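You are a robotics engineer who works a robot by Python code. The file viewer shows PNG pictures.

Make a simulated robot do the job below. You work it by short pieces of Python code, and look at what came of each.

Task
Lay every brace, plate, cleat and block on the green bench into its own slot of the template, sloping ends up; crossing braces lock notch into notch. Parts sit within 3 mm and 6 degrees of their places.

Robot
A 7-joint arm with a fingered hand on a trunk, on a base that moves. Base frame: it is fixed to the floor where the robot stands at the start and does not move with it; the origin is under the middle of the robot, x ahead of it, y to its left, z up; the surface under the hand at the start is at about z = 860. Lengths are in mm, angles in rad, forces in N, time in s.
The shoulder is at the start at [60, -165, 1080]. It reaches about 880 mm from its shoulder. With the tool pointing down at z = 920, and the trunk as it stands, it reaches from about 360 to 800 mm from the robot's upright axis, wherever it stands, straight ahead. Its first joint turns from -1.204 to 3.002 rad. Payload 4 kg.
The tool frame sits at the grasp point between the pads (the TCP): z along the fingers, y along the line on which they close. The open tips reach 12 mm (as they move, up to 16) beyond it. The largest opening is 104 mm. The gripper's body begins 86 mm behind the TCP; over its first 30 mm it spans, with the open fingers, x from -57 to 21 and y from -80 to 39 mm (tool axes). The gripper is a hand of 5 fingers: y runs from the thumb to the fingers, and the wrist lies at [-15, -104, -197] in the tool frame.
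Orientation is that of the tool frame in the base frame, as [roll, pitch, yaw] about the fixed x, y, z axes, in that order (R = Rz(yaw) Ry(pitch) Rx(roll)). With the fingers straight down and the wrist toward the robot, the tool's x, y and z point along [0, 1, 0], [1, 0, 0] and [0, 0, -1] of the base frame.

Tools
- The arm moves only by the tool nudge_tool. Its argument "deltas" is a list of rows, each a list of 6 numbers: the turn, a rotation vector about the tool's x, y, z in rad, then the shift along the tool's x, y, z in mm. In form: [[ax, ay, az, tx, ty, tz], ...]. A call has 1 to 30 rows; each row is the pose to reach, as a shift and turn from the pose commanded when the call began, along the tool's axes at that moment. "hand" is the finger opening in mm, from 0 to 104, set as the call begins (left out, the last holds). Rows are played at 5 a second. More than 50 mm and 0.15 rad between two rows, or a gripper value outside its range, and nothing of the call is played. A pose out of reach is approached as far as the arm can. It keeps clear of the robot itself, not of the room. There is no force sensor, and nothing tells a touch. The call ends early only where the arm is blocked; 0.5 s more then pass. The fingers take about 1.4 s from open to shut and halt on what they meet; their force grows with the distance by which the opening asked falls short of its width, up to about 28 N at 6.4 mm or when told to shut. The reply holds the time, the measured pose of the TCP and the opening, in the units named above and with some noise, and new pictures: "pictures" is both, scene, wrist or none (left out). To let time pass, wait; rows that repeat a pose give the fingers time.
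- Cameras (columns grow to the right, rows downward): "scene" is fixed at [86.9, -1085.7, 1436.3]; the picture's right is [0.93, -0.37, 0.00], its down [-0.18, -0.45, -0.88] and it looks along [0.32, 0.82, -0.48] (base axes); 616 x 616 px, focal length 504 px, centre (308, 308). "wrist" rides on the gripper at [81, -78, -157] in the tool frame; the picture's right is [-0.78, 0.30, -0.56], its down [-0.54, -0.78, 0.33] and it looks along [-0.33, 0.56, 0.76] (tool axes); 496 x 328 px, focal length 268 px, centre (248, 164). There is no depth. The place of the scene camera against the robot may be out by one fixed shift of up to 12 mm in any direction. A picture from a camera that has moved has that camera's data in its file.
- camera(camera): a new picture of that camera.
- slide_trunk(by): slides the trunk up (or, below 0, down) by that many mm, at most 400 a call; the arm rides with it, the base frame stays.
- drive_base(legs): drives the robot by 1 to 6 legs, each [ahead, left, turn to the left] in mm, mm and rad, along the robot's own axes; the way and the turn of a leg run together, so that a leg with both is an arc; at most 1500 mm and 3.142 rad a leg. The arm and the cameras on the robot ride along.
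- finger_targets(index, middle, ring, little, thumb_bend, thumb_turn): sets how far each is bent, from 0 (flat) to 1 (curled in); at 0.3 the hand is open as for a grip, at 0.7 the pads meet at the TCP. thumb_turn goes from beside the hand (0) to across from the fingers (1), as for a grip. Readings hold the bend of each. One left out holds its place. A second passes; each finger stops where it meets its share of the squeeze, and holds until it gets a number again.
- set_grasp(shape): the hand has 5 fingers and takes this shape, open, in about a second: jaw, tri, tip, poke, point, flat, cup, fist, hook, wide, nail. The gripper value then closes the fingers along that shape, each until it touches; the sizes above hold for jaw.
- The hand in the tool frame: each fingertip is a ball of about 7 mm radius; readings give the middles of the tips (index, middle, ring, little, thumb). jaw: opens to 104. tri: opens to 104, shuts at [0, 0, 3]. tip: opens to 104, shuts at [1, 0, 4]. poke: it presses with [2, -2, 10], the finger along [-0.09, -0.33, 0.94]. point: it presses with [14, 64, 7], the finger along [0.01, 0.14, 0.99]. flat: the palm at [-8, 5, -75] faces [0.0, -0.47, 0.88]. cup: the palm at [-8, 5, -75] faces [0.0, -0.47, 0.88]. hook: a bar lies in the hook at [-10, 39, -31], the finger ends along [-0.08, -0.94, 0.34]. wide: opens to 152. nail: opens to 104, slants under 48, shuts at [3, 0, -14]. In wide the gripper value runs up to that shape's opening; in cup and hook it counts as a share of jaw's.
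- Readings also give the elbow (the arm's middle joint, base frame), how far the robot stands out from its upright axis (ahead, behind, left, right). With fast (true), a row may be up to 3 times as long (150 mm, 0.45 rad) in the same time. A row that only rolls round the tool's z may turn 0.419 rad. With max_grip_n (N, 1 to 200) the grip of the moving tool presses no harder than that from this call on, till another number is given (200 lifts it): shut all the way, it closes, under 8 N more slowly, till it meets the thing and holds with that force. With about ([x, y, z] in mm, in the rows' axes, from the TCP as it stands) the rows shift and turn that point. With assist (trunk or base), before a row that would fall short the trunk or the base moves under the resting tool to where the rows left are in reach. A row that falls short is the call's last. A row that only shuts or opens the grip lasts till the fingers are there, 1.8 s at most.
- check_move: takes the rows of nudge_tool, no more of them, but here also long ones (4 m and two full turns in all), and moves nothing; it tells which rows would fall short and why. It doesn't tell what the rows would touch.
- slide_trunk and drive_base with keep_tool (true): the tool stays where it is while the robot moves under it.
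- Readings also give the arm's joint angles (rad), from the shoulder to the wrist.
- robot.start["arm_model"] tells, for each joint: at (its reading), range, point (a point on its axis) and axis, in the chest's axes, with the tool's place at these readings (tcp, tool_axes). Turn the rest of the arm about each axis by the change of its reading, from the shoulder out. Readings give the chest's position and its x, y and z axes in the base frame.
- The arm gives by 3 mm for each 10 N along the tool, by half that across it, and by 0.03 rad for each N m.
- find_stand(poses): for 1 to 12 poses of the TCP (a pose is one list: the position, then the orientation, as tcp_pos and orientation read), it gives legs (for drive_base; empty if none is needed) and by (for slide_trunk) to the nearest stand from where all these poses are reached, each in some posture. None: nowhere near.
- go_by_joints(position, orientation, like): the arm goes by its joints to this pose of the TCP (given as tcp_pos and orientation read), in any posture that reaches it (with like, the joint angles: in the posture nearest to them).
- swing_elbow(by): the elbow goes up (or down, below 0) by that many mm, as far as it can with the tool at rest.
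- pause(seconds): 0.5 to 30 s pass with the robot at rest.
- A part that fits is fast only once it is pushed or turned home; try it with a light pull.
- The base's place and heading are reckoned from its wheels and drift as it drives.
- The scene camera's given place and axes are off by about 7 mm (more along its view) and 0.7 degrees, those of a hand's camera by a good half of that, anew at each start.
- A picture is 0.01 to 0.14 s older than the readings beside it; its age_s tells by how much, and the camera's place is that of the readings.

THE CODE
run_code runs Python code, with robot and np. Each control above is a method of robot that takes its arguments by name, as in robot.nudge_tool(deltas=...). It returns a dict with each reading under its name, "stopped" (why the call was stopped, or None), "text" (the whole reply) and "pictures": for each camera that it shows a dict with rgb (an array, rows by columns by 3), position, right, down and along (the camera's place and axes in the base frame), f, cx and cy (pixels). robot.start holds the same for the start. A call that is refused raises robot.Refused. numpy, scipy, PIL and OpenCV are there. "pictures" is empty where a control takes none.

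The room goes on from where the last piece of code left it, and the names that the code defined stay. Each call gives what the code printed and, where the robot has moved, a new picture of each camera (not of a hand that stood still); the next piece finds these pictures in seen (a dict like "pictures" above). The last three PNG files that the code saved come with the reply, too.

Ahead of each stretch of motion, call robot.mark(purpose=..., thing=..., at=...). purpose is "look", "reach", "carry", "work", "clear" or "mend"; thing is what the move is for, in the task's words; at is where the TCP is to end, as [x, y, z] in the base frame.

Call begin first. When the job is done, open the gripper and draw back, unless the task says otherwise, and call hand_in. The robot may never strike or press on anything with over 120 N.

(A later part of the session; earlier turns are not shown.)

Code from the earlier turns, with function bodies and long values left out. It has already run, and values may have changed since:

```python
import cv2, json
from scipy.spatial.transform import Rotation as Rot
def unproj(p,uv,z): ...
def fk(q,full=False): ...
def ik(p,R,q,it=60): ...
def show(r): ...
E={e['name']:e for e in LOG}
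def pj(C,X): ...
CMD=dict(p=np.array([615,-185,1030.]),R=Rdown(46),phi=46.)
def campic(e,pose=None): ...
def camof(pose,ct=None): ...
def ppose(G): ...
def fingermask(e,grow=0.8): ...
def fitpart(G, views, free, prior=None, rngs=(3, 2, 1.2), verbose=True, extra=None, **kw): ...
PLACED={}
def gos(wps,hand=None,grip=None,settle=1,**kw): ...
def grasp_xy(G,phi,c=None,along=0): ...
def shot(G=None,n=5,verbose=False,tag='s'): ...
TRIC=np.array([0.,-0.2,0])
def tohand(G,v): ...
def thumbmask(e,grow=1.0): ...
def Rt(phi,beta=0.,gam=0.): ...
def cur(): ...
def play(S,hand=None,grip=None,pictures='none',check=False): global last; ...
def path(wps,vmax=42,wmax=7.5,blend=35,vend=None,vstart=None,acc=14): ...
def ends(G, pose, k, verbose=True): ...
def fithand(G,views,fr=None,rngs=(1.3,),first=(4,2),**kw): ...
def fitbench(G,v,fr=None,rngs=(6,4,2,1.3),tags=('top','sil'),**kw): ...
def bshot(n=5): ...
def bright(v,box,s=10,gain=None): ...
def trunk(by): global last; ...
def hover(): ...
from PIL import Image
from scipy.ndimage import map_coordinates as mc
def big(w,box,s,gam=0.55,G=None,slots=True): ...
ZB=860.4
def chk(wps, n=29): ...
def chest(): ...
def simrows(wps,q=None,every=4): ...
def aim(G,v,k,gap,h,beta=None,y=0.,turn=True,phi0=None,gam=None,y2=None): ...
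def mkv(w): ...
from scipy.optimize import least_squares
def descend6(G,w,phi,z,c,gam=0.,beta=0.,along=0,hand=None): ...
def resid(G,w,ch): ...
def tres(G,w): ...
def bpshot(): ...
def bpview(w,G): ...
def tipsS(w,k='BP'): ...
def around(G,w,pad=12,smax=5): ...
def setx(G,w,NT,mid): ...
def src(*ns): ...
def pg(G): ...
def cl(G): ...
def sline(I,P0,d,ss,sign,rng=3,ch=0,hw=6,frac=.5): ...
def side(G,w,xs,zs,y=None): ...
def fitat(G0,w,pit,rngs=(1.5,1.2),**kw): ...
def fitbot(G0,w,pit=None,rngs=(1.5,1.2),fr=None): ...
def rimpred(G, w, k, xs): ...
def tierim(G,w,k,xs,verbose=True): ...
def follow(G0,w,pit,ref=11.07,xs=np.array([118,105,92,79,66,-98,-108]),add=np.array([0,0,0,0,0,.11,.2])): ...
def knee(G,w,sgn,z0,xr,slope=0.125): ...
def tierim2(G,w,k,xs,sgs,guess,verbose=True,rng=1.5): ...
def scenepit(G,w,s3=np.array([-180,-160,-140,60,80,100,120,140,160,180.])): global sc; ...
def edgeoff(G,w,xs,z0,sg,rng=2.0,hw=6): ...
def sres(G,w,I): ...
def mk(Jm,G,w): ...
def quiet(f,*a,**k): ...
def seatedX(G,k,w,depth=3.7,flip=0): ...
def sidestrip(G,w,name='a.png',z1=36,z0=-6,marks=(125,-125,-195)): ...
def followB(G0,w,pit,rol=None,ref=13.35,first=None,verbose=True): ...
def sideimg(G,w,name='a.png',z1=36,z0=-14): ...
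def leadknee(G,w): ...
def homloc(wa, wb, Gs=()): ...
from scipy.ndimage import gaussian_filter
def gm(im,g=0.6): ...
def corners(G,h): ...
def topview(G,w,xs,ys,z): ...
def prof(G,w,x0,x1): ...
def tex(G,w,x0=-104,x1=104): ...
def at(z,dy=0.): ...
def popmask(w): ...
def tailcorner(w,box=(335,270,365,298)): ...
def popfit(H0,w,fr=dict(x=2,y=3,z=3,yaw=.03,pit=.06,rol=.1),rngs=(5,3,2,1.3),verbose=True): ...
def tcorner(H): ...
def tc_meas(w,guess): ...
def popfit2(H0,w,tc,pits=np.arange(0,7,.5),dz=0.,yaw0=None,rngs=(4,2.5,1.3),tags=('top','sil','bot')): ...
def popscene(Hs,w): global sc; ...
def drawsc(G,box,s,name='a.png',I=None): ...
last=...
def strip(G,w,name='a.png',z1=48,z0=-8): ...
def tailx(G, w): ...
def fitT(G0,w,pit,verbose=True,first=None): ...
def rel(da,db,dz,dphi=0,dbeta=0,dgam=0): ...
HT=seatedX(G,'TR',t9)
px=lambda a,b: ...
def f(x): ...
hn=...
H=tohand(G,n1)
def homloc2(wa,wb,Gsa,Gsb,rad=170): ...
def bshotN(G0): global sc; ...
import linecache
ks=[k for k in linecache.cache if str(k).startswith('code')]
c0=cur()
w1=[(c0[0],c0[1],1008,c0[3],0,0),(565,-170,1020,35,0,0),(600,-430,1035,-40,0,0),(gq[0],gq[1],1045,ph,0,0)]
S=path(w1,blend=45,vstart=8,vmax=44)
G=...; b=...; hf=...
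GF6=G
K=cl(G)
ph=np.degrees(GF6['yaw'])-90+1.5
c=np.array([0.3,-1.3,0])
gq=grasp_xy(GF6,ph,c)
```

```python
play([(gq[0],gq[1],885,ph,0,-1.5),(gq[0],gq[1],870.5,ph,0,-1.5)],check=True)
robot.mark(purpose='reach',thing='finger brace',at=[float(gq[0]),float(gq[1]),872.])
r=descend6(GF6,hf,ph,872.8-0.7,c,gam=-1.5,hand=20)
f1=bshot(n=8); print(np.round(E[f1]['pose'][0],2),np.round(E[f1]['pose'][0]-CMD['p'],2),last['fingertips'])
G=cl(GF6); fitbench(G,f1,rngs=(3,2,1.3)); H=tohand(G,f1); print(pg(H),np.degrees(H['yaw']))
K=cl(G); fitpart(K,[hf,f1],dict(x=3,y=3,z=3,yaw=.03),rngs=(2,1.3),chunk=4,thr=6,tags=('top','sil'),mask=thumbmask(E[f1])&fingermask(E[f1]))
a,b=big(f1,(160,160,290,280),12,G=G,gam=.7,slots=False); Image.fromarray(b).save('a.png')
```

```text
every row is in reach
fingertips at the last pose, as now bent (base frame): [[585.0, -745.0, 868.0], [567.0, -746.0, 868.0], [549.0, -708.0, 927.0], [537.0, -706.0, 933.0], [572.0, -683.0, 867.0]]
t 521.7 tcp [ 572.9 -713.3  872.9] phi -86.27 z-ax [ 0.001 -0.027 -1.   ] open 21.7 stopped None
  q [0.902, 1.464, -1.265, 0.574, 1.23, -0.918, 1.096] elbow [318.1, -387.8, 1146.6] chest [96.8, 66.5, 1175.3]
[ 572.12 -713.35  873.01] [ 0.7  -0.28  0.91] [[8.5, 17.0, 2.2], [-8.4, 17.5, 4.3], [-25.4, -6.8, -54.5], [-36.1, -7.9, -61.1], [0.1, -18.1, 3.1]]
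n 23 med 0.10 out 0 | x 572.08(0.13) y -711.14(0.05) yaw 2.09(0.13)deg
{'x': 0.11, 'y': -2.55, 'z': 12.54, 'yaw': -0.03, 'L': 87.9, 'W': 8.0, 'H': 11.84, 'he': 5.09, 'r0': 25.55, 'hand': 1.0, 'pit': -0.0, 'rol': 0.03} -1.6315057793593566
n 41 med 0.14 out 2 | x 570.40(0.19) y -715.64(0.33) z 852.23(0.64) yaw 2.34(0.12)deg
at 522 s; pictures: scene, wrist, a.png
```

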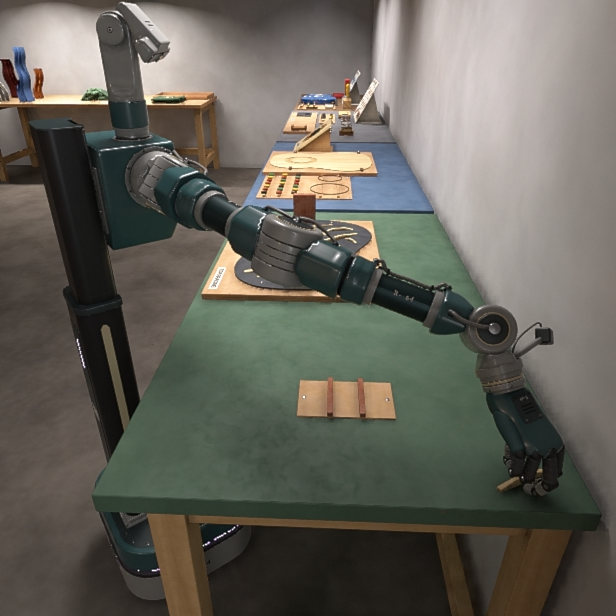

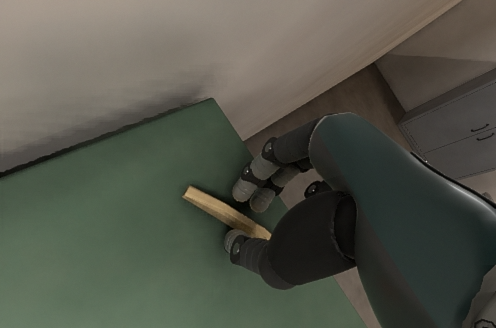

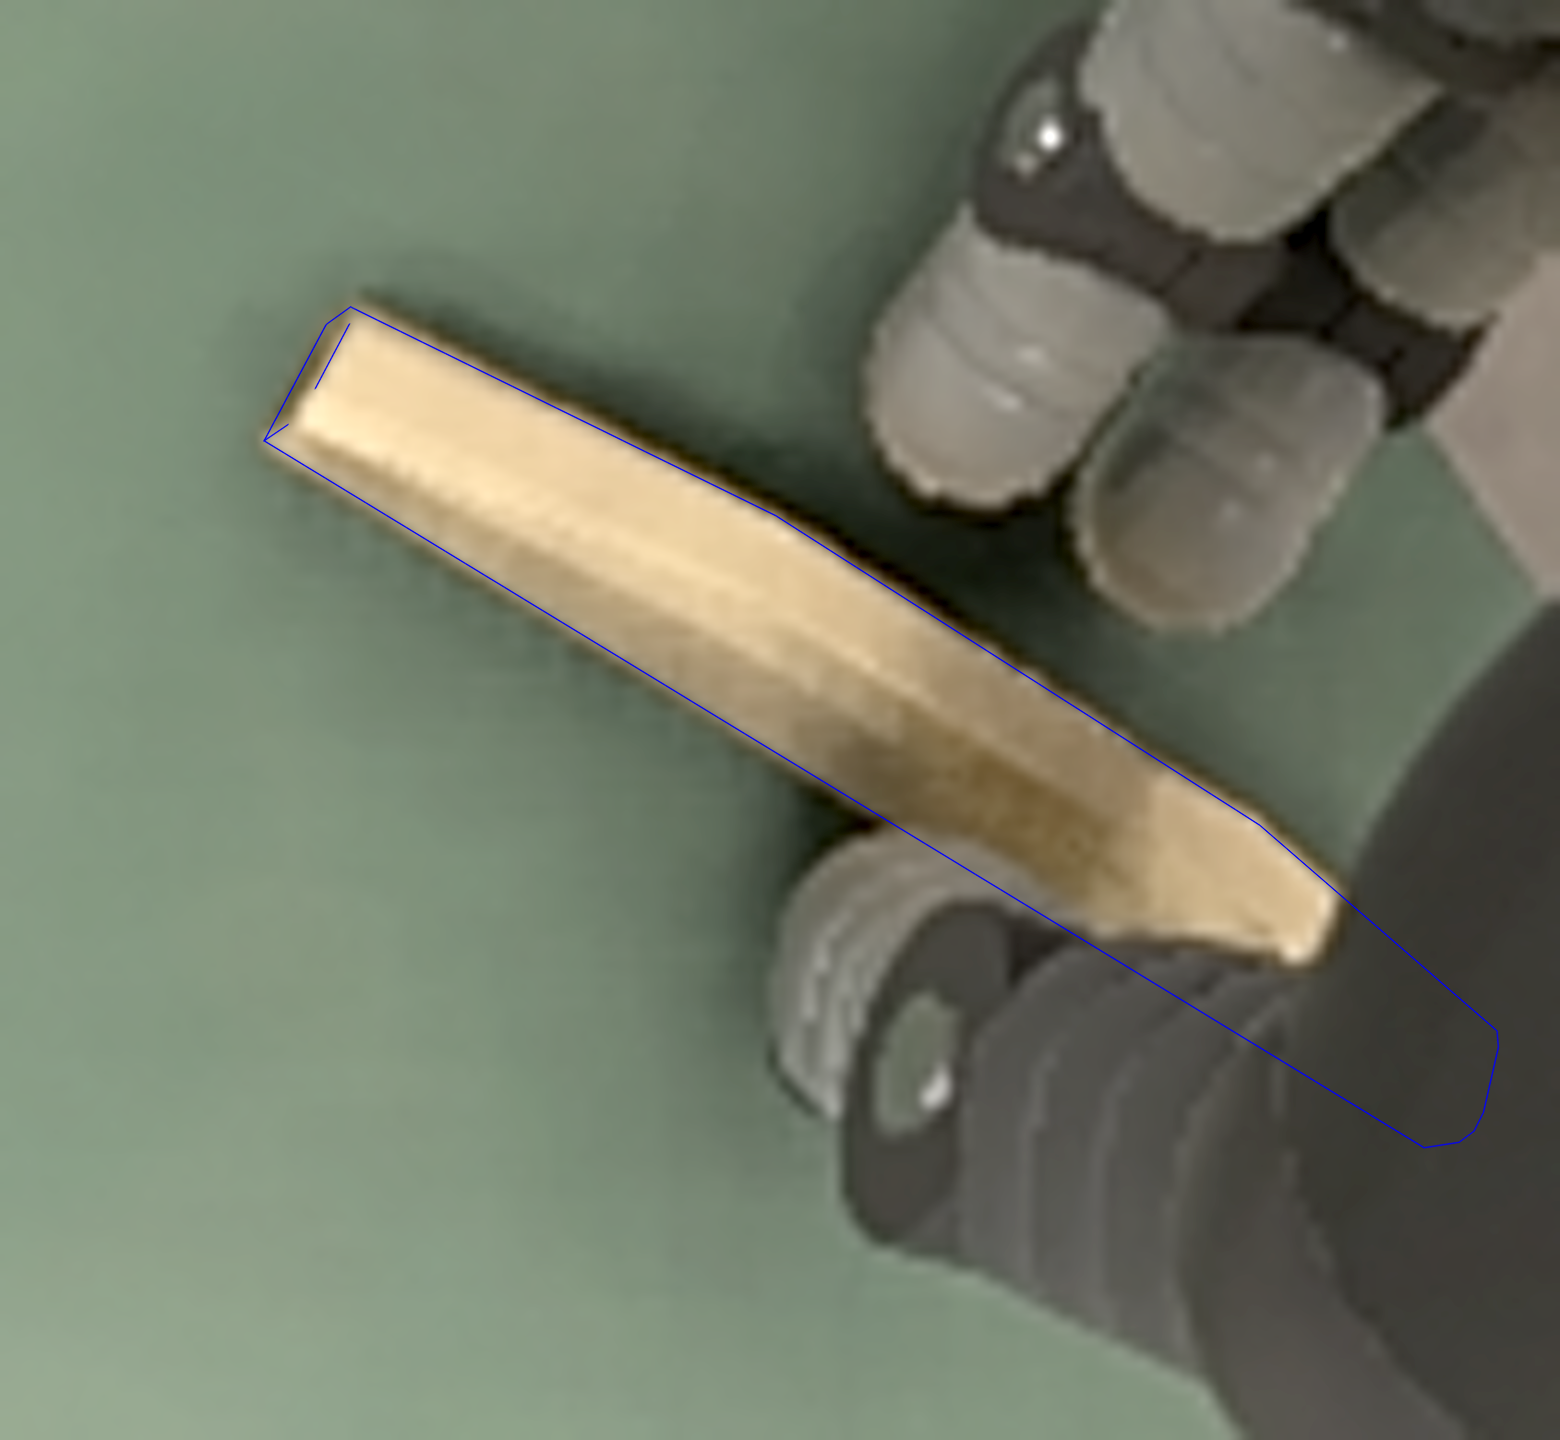

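```python
T=cur(); T[2]-=1.2; T[:3]-=Rt(*T[3:])[:,1]*0.6*np.array([1,1,0])
r=play([T,T,T]); f2=bshot(n=10); print(np.round(E[f2]['pose'][0],2),np.round(E[f2]['pose'][0]-CMD['p'],2),last['fingertips'],last['joint angles'],E[f1]['r']['joint angles'])
G=cl(GF6); fitbench(G,f2,rngs=(3,2,1.3)); H=tohand(G,f2); print(pg(H),np.degrees(H['yaw']))
# camera height change from the picture itself
def dz_img(wa,wb):
    ga=gaussian_filter(E[wa]['pic']['rgb'].astype(float).mean(2),1); gb=gaussian_filter(E[wb]['pic']['rgb'].astype(float).mean(2),1); m=mkv(wa)&mkv(wb); m=cv2.erode(m.astype(np.uint8),np.ones((7,7),np.uint8))
    ga=np.log(ga+10); gb=np.log(gb+10); ga-=gaussian_filter(ga,5); gb-=gaussian_filter(gb,5)
    gy,gx=np.gradient(ga); ii=np.argwhere((m>0)&(np.hypot(gx,gy)>0.004)); cp=campic(E[wa]); ii=ii[(ii[:,0]>92+np.clip((215-ii[:,1])*0.36,0,None)-4)&(ii[:,0]<322)&(ii[:,1]>5)&(ii[:,1]<230)]
    X=np.array([unproj(cp,(j+.5,i+.5),ZB) for i,j in ii]); va=ga[ii[:,0],ii[:,1]]; p0,R0=E[wa]['pose']
    def f(x): uv=pj(camof((p0+x[:3],Rot.from_rotvec(x[3:]).as_matrix()@R0)),X)-.5; return np.r_[(mc(gb,[uv[:,1],uv[:,0]],order=1,mode='nearest')-va)/0.03,(x[3:]-rv)/0.0003]
    rv=Rot.from_matrix(E[wb]['pose'][1]@R0.T).as_rotvec(); s=least_squares(f,np.r_[E[wb]['pose'][0]-p0,rv],loss='soft_l1',x_scale=[1,1,1,.003,.003,.003]); print(len(X),np.round(s.x[:3],2),np.round(s.x[3:]*1e3,2),np.round(rv*1e3,2))
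dz_img(f1,f2)
```

```text
[ 572.31 -713.47  873.02] [ 0.93 -1.    2.12] [[7.7, 17.3, 4.0], [-8.4, 17.5, 4.3], [-25.4, -6.8, -54.5], [-36.7, -8.5, -61.5], [0.1, -18.1, 3.1]] [0.899, 1.463, -1.264, 0.567, 1.234, -0.915, 1.093] [0.902, 1.464, -1.265, 0.574, 1.23, -0.918, 1.096]
n 23 med 0.06 out 0 | x 572.80(0.13) y -711.29(0.05) yaw 2.08(0.12)deg
{'x': 0.62, 'y': -2.48, 'z': 12.56, 'yaw': -0.03, 'L': 87.9, 'W': 8.0, 'H': 11.84, 'he': 5.09, 'r0': 25.55, 'hand': 1.0, 'pit': 0.0, 'rol': 0.03} -1.680770719674391
10484 [-0.53 -0.36 -0.77] [ 0.17 -1.8   0.15] [ 0.75 -1.49  0.72]
at 522 s; pictures: scene, wrist
```

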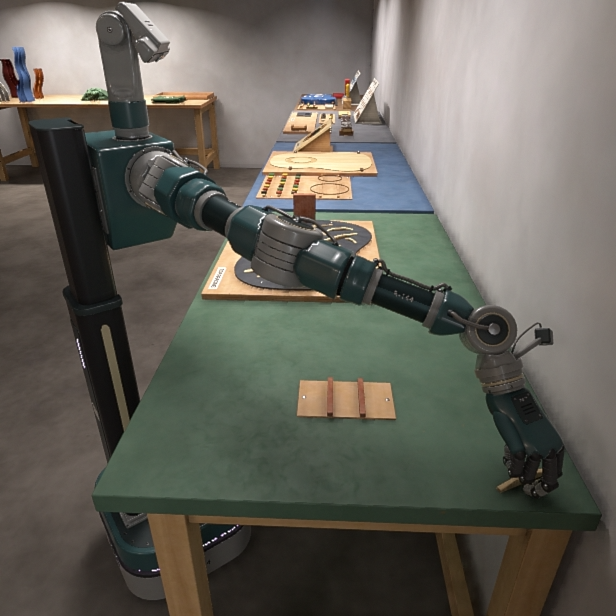

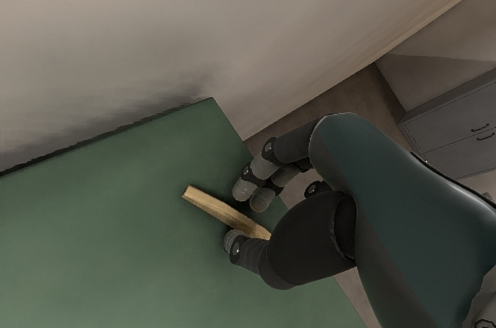

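```python
T=cur(); T[2]-=0.3
r=play([T]*5,0,6); show(r); print(last['fingertips'])
f3=bshot(n=10); print(np.round(E[f3]['pose'][0],2),np.round(E[f3]['pose'][0]-CMD['p'],2)); dz_img(f1,f3)
HT=dict(x=2,y=2,yaw=.04,rol=.03)
GH=tohand(G,f3); GH['z']=11.6; GH['y']+=0.4; fithand(GH,[f3],HT); print(pg(GH),np.degrees([GH['yaw'],GH['pit'],GH['rol']]))
bx=(170,170,285,260)
ims=[(255*(bright(w_,bx,8)/255.)**.7).astype(np.uint8) for w_ in(f3,'g66','g62')]+[big(f3,bx,8,G=GH,gam=.7,slots=False)[1]]
Image.fromarray(np.vstack([np.hstack(ims[:2]),np.hstack(ims[2:])])).save('a.png')
```

```text
t 524.5 tcp [ 571.7 -712.7  873.5] phi -86.33 z-ax [ 0.001 -0.02  -1.   ] open 2.5 stopped None
  q [0.897, 1.464, -1.264, 0.574, 1.237, -0.915, 1.096] elbow [319.6, -386.5, 1143.7] chest [96.7, 68.3, 1175.3]
[[7.8, 8.4, 4.4], [-7.8, 6.4, 4.0], [-25.1, -6.7, -63.6], [-36.4, -6.8, -69.5], [-0.1, -11.3, 2.4]]
[ 571.12 -712.56  873.08] [-0.26 -0.08  2.48]
10366 [0.04 5.43 4.87] [ 4.96 15.18 -1.92] [ 5.36 -1.14 -0.9 ]
n 31 med 0.03 out 0 | x 1.00(0.13) y -2.39(0.12) yaw -6.43(0.19)deg rol 0.75(0.73)deg
{'x': 1.0, 'y': -2.39, 'z': 11.6, 'yaw': -0.11, 'L': 87.9, 'W': 8.0, 'H': 11.84, 'he': 5.09, 'r0': 25.55, 'hand': 1.0, 'pit': 0.0, 'rol': 0.01, '_ms': '..'} [-6.42697291  0.0687681   0.75286618]
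at 525 s; pictures: scene, wrist, a.png
```

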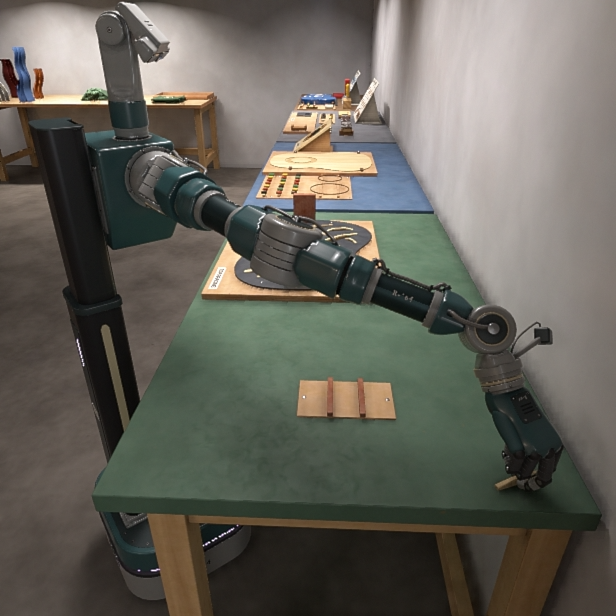

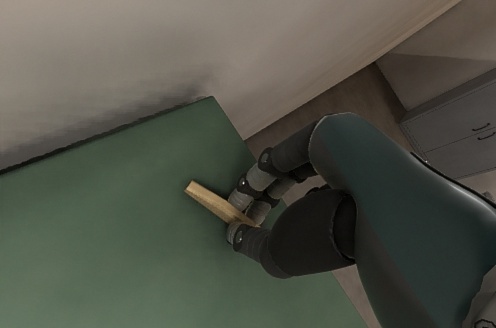

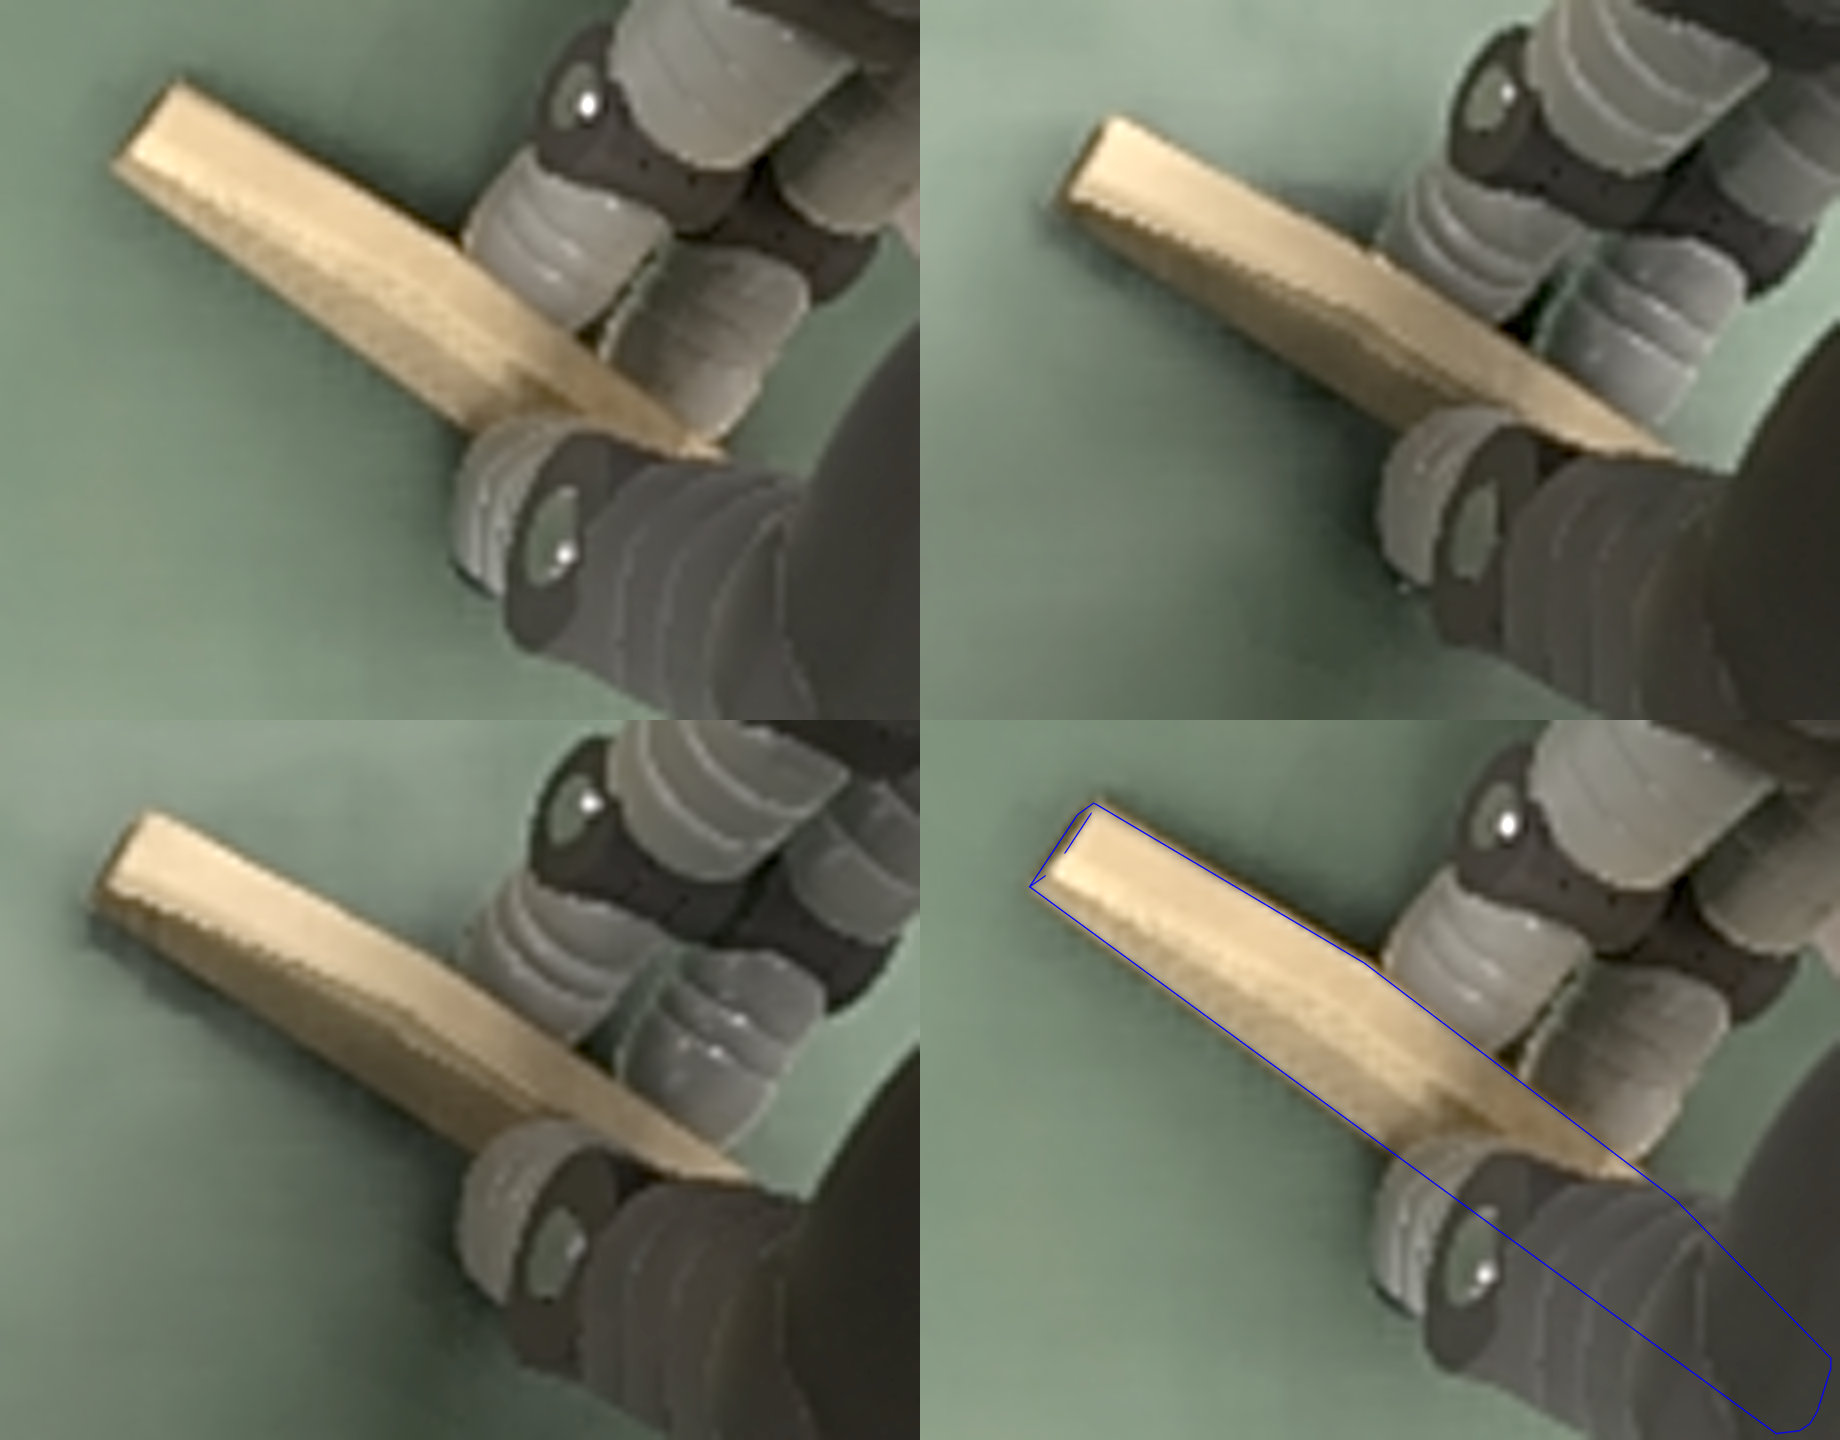

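```python
robot.mark(purpose='carry',thing='finger brace',at=[527.,391.,899.])
T=cur(); zv_=np.array([0,0,1.,0,0,0]); r=play([T+2*zv_,T+6*zv_,T+12*zv_,T+17*zv_,T+19*zv_]); show(r); print(last['fingertips'])
f4=bshot(); G=cl(GH); fithand(G,[f4],HT,first=(6,4,2)); print(pg(G),np.degrees([G['yaw'],G['pit'],G['rol']]))
ims=[(255*(bright(w_,bx,8)/255.)**.7).astype(np.uint8) for w_ in(f3,f4,'g67')]+[big(f4,bx,8,G=G,gam=.7,slots=False)[1]]
Image.fromarray(np.vstack([np.hstack(ims[:2]),np.hstack(ims[2:])])).save('a.png')
GH=G; T=aim(GH,None,'FL3',1.8,7.,beta=6.,gam=0,phi0=54); print(T); c0=cur()
w=[(590,-640,900,-78,0,-1),(625,-400,915,-40,0,0),(655,-170,935,0,0,0),(655,60,940,30,2,0),(T[0]+25,T[1]-70,935,T[3]-4,5,0),(T[0],T[1],928,T[3],6,0),tuple(T)]
def clear(wps):
    q=np.array(last['joint angles']); cp,cR=chest(); S=path(wps,blend=60,vmax=20,wmax=4,acc=1000,vstart=20,vend=50); worst={}
    for s in S:
        q,ok=ik(cR.T@(s[:3]-cp),cR.T@Rt(*s[3:]),q.copy()); el=cp+cR@fk(q,full=True)[2][3]; R=Rt(*s[3:]); wr=s[:3]+R@[-15,-104,-197]
        hand=np.array([[0,0,10],[45,0,10],[-45,0,10],[-58,-68,-60],[-58,65,-40],[24,65,-30],[24,-68,-40],[-58,-80,-100],[82,-75,-135]])@R.T+s[:3]
        for nm,P,rad in (('arm',np.linspace(el,wr,12),55),('hand',hand,0)):
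            for k in('NB','TB'):
                B=PLACED[k]; p,Rb=ppose(B); Q=(P-p)@Rb; d=np.linalg.norm(np.maximum(np.abs(Q-[0,0,B['H']/2])-[B['L']/2,B['W']/2,B['H']/2],0),axis=1).min()-rad
                if d<worst.get((nm,k),(1e9,))[0]: worst[(nm,k)]=(round(d),np.round(s[:4]),np.round(el))
        if not ok: print('FAIL',s); break
    print(worst,np.round(q,2))
clear(w); chk(w); simrows(w,every=4); print(len(path(w,vstart=4,acc=4,vmax=38,blend=60,vend=4)))
```

```text
t 526.1 tcp [ 573.  -714.   889.9] phi -86.16 z-ax [-0.    -0.027 -1.   ] open 2.5 stopped None
  q [0.929, 1.496, -1.244, 0.616, 1.197, -0.956, 1.094] elbow [315.1, -391.9, 1150.9] chest [97.2, 66.5, 1174.7]
[[7.8, 8.4, 4.4], [-7.8, 6.4, 4.0], [-26.5, -5.2, -65.3], [-37.1, -4.9, -70.8], [-0.1, -11.3, 2.4]]
n 31 med 0.09 out 0 | x 0.95(0.14) y -2.52(0.11) yaw -6.85(0.19)deg rol 1.58(0.69)deg
{'x': 0.95, 'y': -2.52, 'z': 11.6, 'yaw': -0.12, 'L': 87.9, 'W': 8.0, 'H': 11.84, 'he': 5.09, 'r0': 25.55, 'hand': 1.0, 'pit': 0.0, 'rol': 0.03, '_ms': '..'} [-6.84716673  0.0687681   1.57940025]
[528.92189487 392.30914062 909.19027115  61.04009574   6.           0.        ]
{('arm', 'NB'): (34, array([529., 392., 909.,  61.]), array([ 507.,  -11., 1056.])), ('arm', 'TB'): (173, array([529., 392., 909.,  61.]), array([ 507.,  -11., 1056.])), ('hand', 'NB'): (71, array([655.,  -8., 939.,  21.]), array([ 405., -334., 1106.])), ('hand', 'TB'): (16, array([531., 386., 926.,  61.]), array([ 511.,  -16., 1064.]))} [ 1.2   0.1  -1.37  1.66  0.74 -1.3   0.66]
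every row is in reach 
[ 577. -689.  893.  -84.] [ 0.9   1.56 -1.26  0.78  1.19 -0.96  1.17] [ 298. -399. 1164.] 
[ 597. -592.  903.  -70.] [ 0.89  1.73 -1.27  1.27  1.11 -0.96  1.32] [ 255. -409. 1200.] 
[ 611. -494.  909.  -55.] [ 0.89  1.8  -1.26  1.6   1.03 -0.95  1.34] [ 237. -410. 1215.] 
[ 625. -397.  915.  -39.] [ 0.9   1.79 -1.22  1.82  0.97 -0.96  1.29] [ 238. -410. 1214.] 
[ 637. -305.  923.  -23.] [ 0.92  1.73 -1.16  1.96  0.96 -0.98  1.17] [ 255. -409. 1201.] 
[ 649. -214.  931.   -8.] [ 0.95  1.6  -1.11  2.04  0.97 -1.02  1.02] [ 288. -402. 1177.] 
[ 655. -116.  936.    7.] [ 0.99  1.41 -1.07  2.09  0.96 -1.12  0.9 ] [ 339. -381. 1142.] 
[655. -17. 938.  20.] [ 1.05  1.17 -1.09  2.08  0.93 -1.22  0.81] [ 399. -339. 1108.] 
[646.  81. 939.  32.] [ 1.12  0.92 -1.13  2.04  0.9  -1.28  0.74] [ 453. -278. 1085.] 
[611. 173. 938.  42.] [ 1.16  0.69 -1.2   2.02  0.85 -1.35  0.74] [ 490. -209. 1070.] 
[576. 266. 936.  51.] [ 1.19  0.45 -1.27  1.92  0.81 -1.37  0.71] [ 512. -128. 1064.] 
[541. 358. 931.  59.] [ 1.22  0.19 -1.33  1.75  0.78 -1.34  0.67] [ 515.  -41. 1064.] 
[529. 392. 909.  61.] [ 1.2   0.1  -1.37  1.66  0.74 -1.3   0.66] [ 507.  -11. 1055.] 
39
at 526 s; pictures: scene, wrist, a.png
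```

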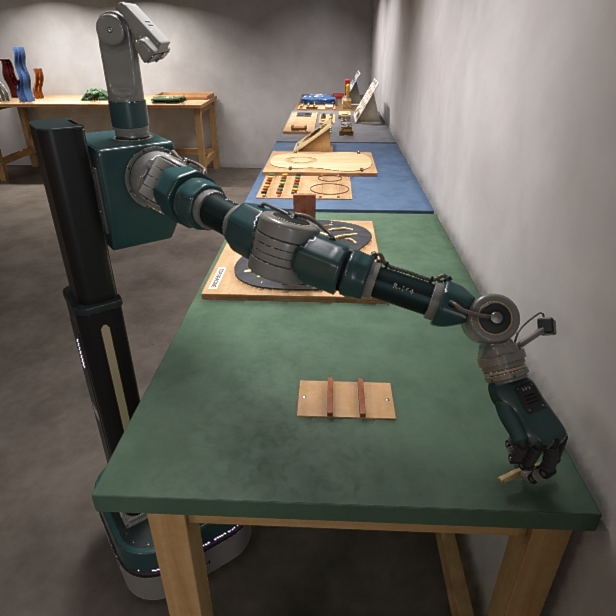

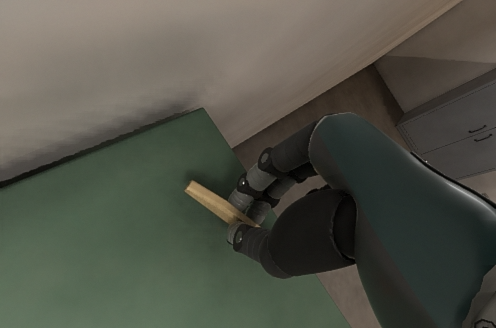

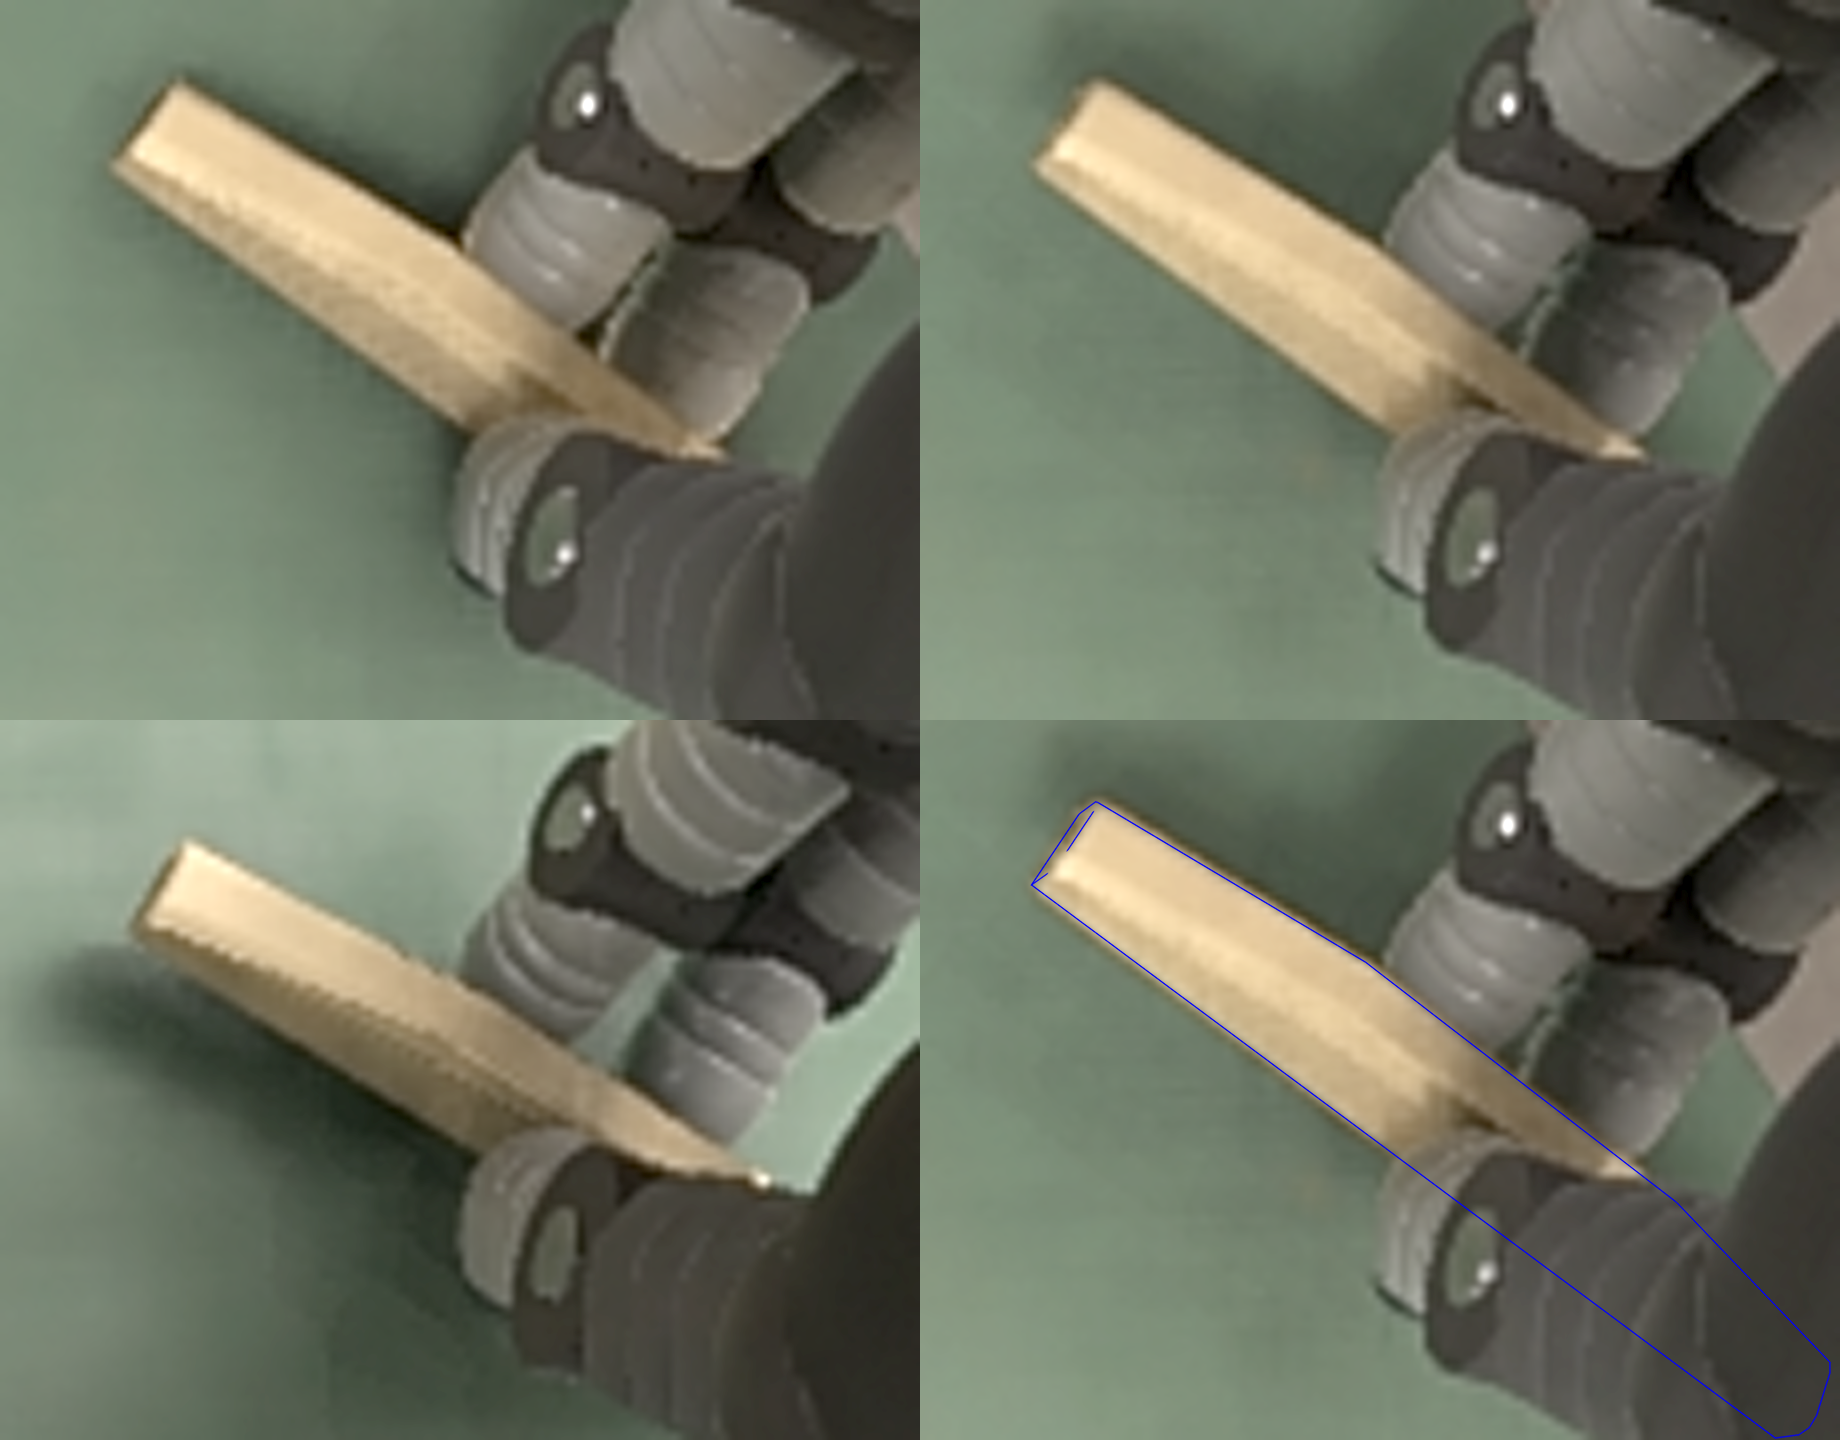

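```python
w=[(590,-640,897,-78,0,-1),(635,-330,900,-28,0,0)]
chk(w)
robot.mark(purpose='carry',thing='finger brace',at=[527.,391.,899.])
r=gos(w,settle=0,vstart=4,acc=4,vmax=38,blend=60,vend=6)
trunk(85); print(last['fingertips'])
f5=bshot(); G=cl(GH); fithand(G,[f5],HT,first=(6,4,2)); print(pg(G),np.degrees([G['yaw'],G['pit'],G['rol']]))
Image.fromarray(np.hstack(big(f5,bx,8,G=G,gam=.7,slots=False))).save('a.png')
GH=G; T=aim(GH,None,'FL3',1.8,7.,beta=6.,gam=0,phi0=58); print(T)
w=[(655,-130,960,2,0,0),(645,70,942,30,2,0),(T[0]+5,T[1]-75,933,T[3]-4,5,0),(T[0],T[1],926,T[3],6,0),tuple(T)]
clear(w); chk(w); print(len(path(w,vstart=4,acc=4,vmax=38,blend=60,vend=4)))
```

```text
every row is in reach 
t 531.0 tcp [ 637.  -331.9  900.5] phi -28.06 z-ax [-0.     0.003 -1.   ] open 2.4 stopped None
  q [0.892, 1.73, -1.208, 1.916, 0.909, -0.942, 1.257] elbow [254.4, -406.2, 1200.1] chest [96.4, 67.7, 1176.4]
t 532.5 tcp [ 636.7 -332.   984.9] phi -28.18 z-ax [-0.     0.003 -1.   ] open 2.4 stopped None
  q [0.923, 1.724, -1.239, 1.915, 0.904, -0.944, 1.257] elbow [250.2, -407.3, 1283.0] chest [96.8, 67.5, 1260.5]
[[8.2, 7.2, 3.8], [-7.8, 6.4, 4.0], [-25.1, -3.5, -64.6], [-37.1, -4.9, -70.8], [-0.1, -11.3, 2.4]]
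n 32 med 0.04 out 0 | x 1.90(0.13) y -2.16(0.10) yaw -5.78(0.15)deg rol -0.38(0.59)deg
{'x': 1.9, 'y': -2.16, 'z': 11.6, 'yaw': -0.1, 'L': 87.9, 'W': 8.0, 'H': 11.84, 'he': 5.09, 'r0': 25.55, 'hand': 1.0, 'pit': 0.0, 'rol': -0.01, '_ms': '..'} [-5.78059709  0.0687681  -0.38125167]
[529.60322008 391.50701254 909.2990224   59.96766031   6.           0.        ]
{('arm', 'NB'): (82, array([530., 392., 909.,  60.]), array([ 491.,  -16., 1104.])), ('arm', 'TB'): (173, array([530., 392., 909.,  60.]), array([ 491.,  -16., 1104.])), ('hand', 'NB'): (66, array([648.,   6., 948.,  21.]), array([ 407., -325., 1173.])), ('hand', 'TB'): (17, array([530., 383., 924.,  60.]), array([ 496.,  -24., 1110.]))} [ 1.09  0.11 -1.48  1.58  0.61 -1.16  0.7 ]
every row is in reach 
28
at 533 s; pictures: scene, wrist, a.png
```

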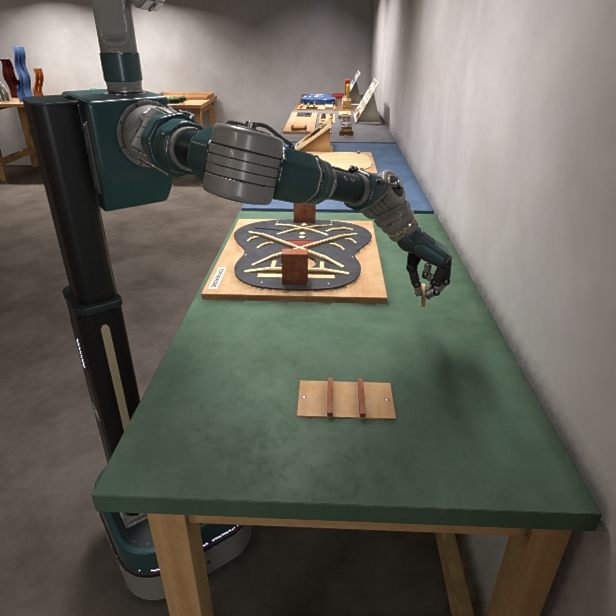

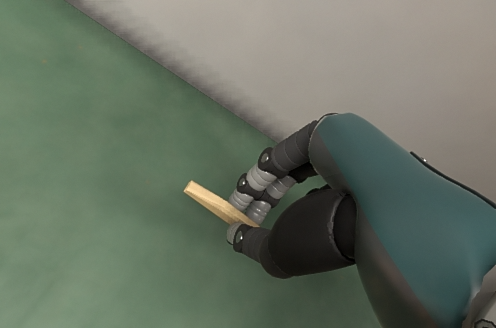

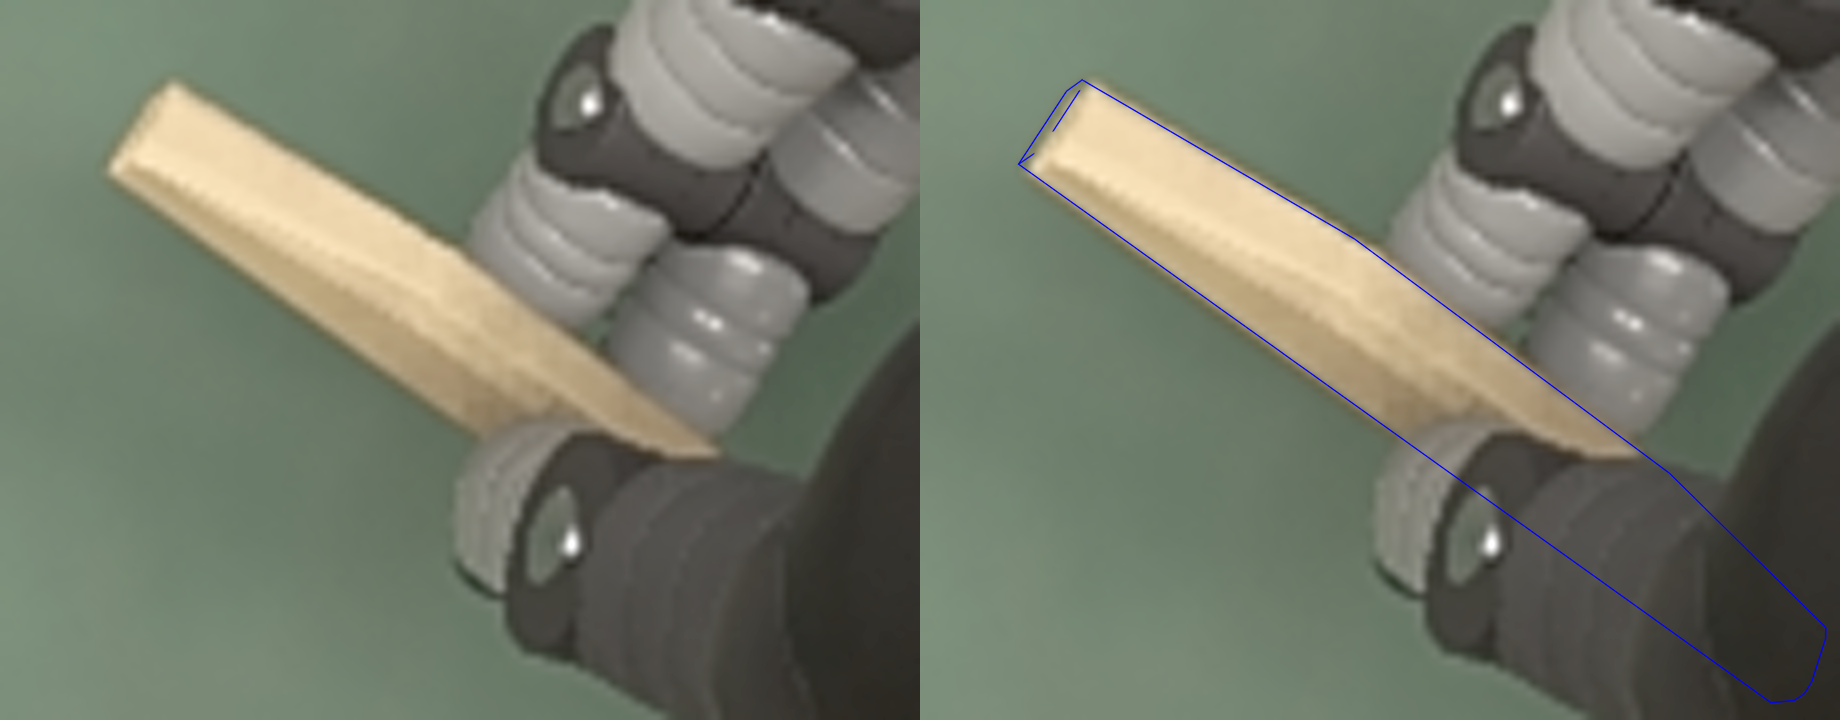

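```python
robot.mark(purpose='carry',thing='finger brace',at=[527.,391.,899.])
r=gos(w,settle=2,vstart=4,acc=4,vmax=38,blend=60,vend=4); print(last['fingertips'])
k1=shot(GH,verbose=True); G=cl(GH); fithand(G,[k1],HT,first=(4,2)); o=ends(G,E[k1]['pose'],'FL3')
bx=(165,160,285,260); Image.fromarray(np.hstack(big(k1,bx,8,G=G,gam=.7))).save('a.png')
Image.fromarray(big(k1,(0,0,400,328),4,G=G,gam=.8)[1]).save('b.png')
```

```text
t 538.7 tcp [530.6 390.2 910.6] phi 59.81 z-ax [ 0.087 -0.053 -0.995] open 1.3 stopped None
  q [1.084, 0.112, -1.463, 1.592, 0.606, -1.173, 0.696] elbow [490.0, -17.9, 1103.2] chest [97.9, 72.0, 1260.4]
[[8.2, 7.2, 3.8], [-8.6, 6.5, 3.9], [-25.1, -3.5, -64.6], [-37.1, -4.9, -70.8], [0.2, -11.7, 3.8]]
s212 n 0 32 med 0.06 out 7 vs readings [-0.1 -0.1 -0.1] [-0.  -0.4 -1.3] sd [0.09 0.16 0.32] | vs cmd [ 0.63 -1.4   0.85]
n 21 med 0.17 out 2 | x 0.83(0.14) y -2.93(0.31) yaw -6.48(0.49)deg rol 1.27(1.14)deg
FL3 lead gap 4.22 y -0.76 h 8.09 | tail gap -3.05 y -2.15 h 17.09 | turn -0.91 roll 0.9
at 539 s; pictures: scene, wrist, a.png, b.png
```

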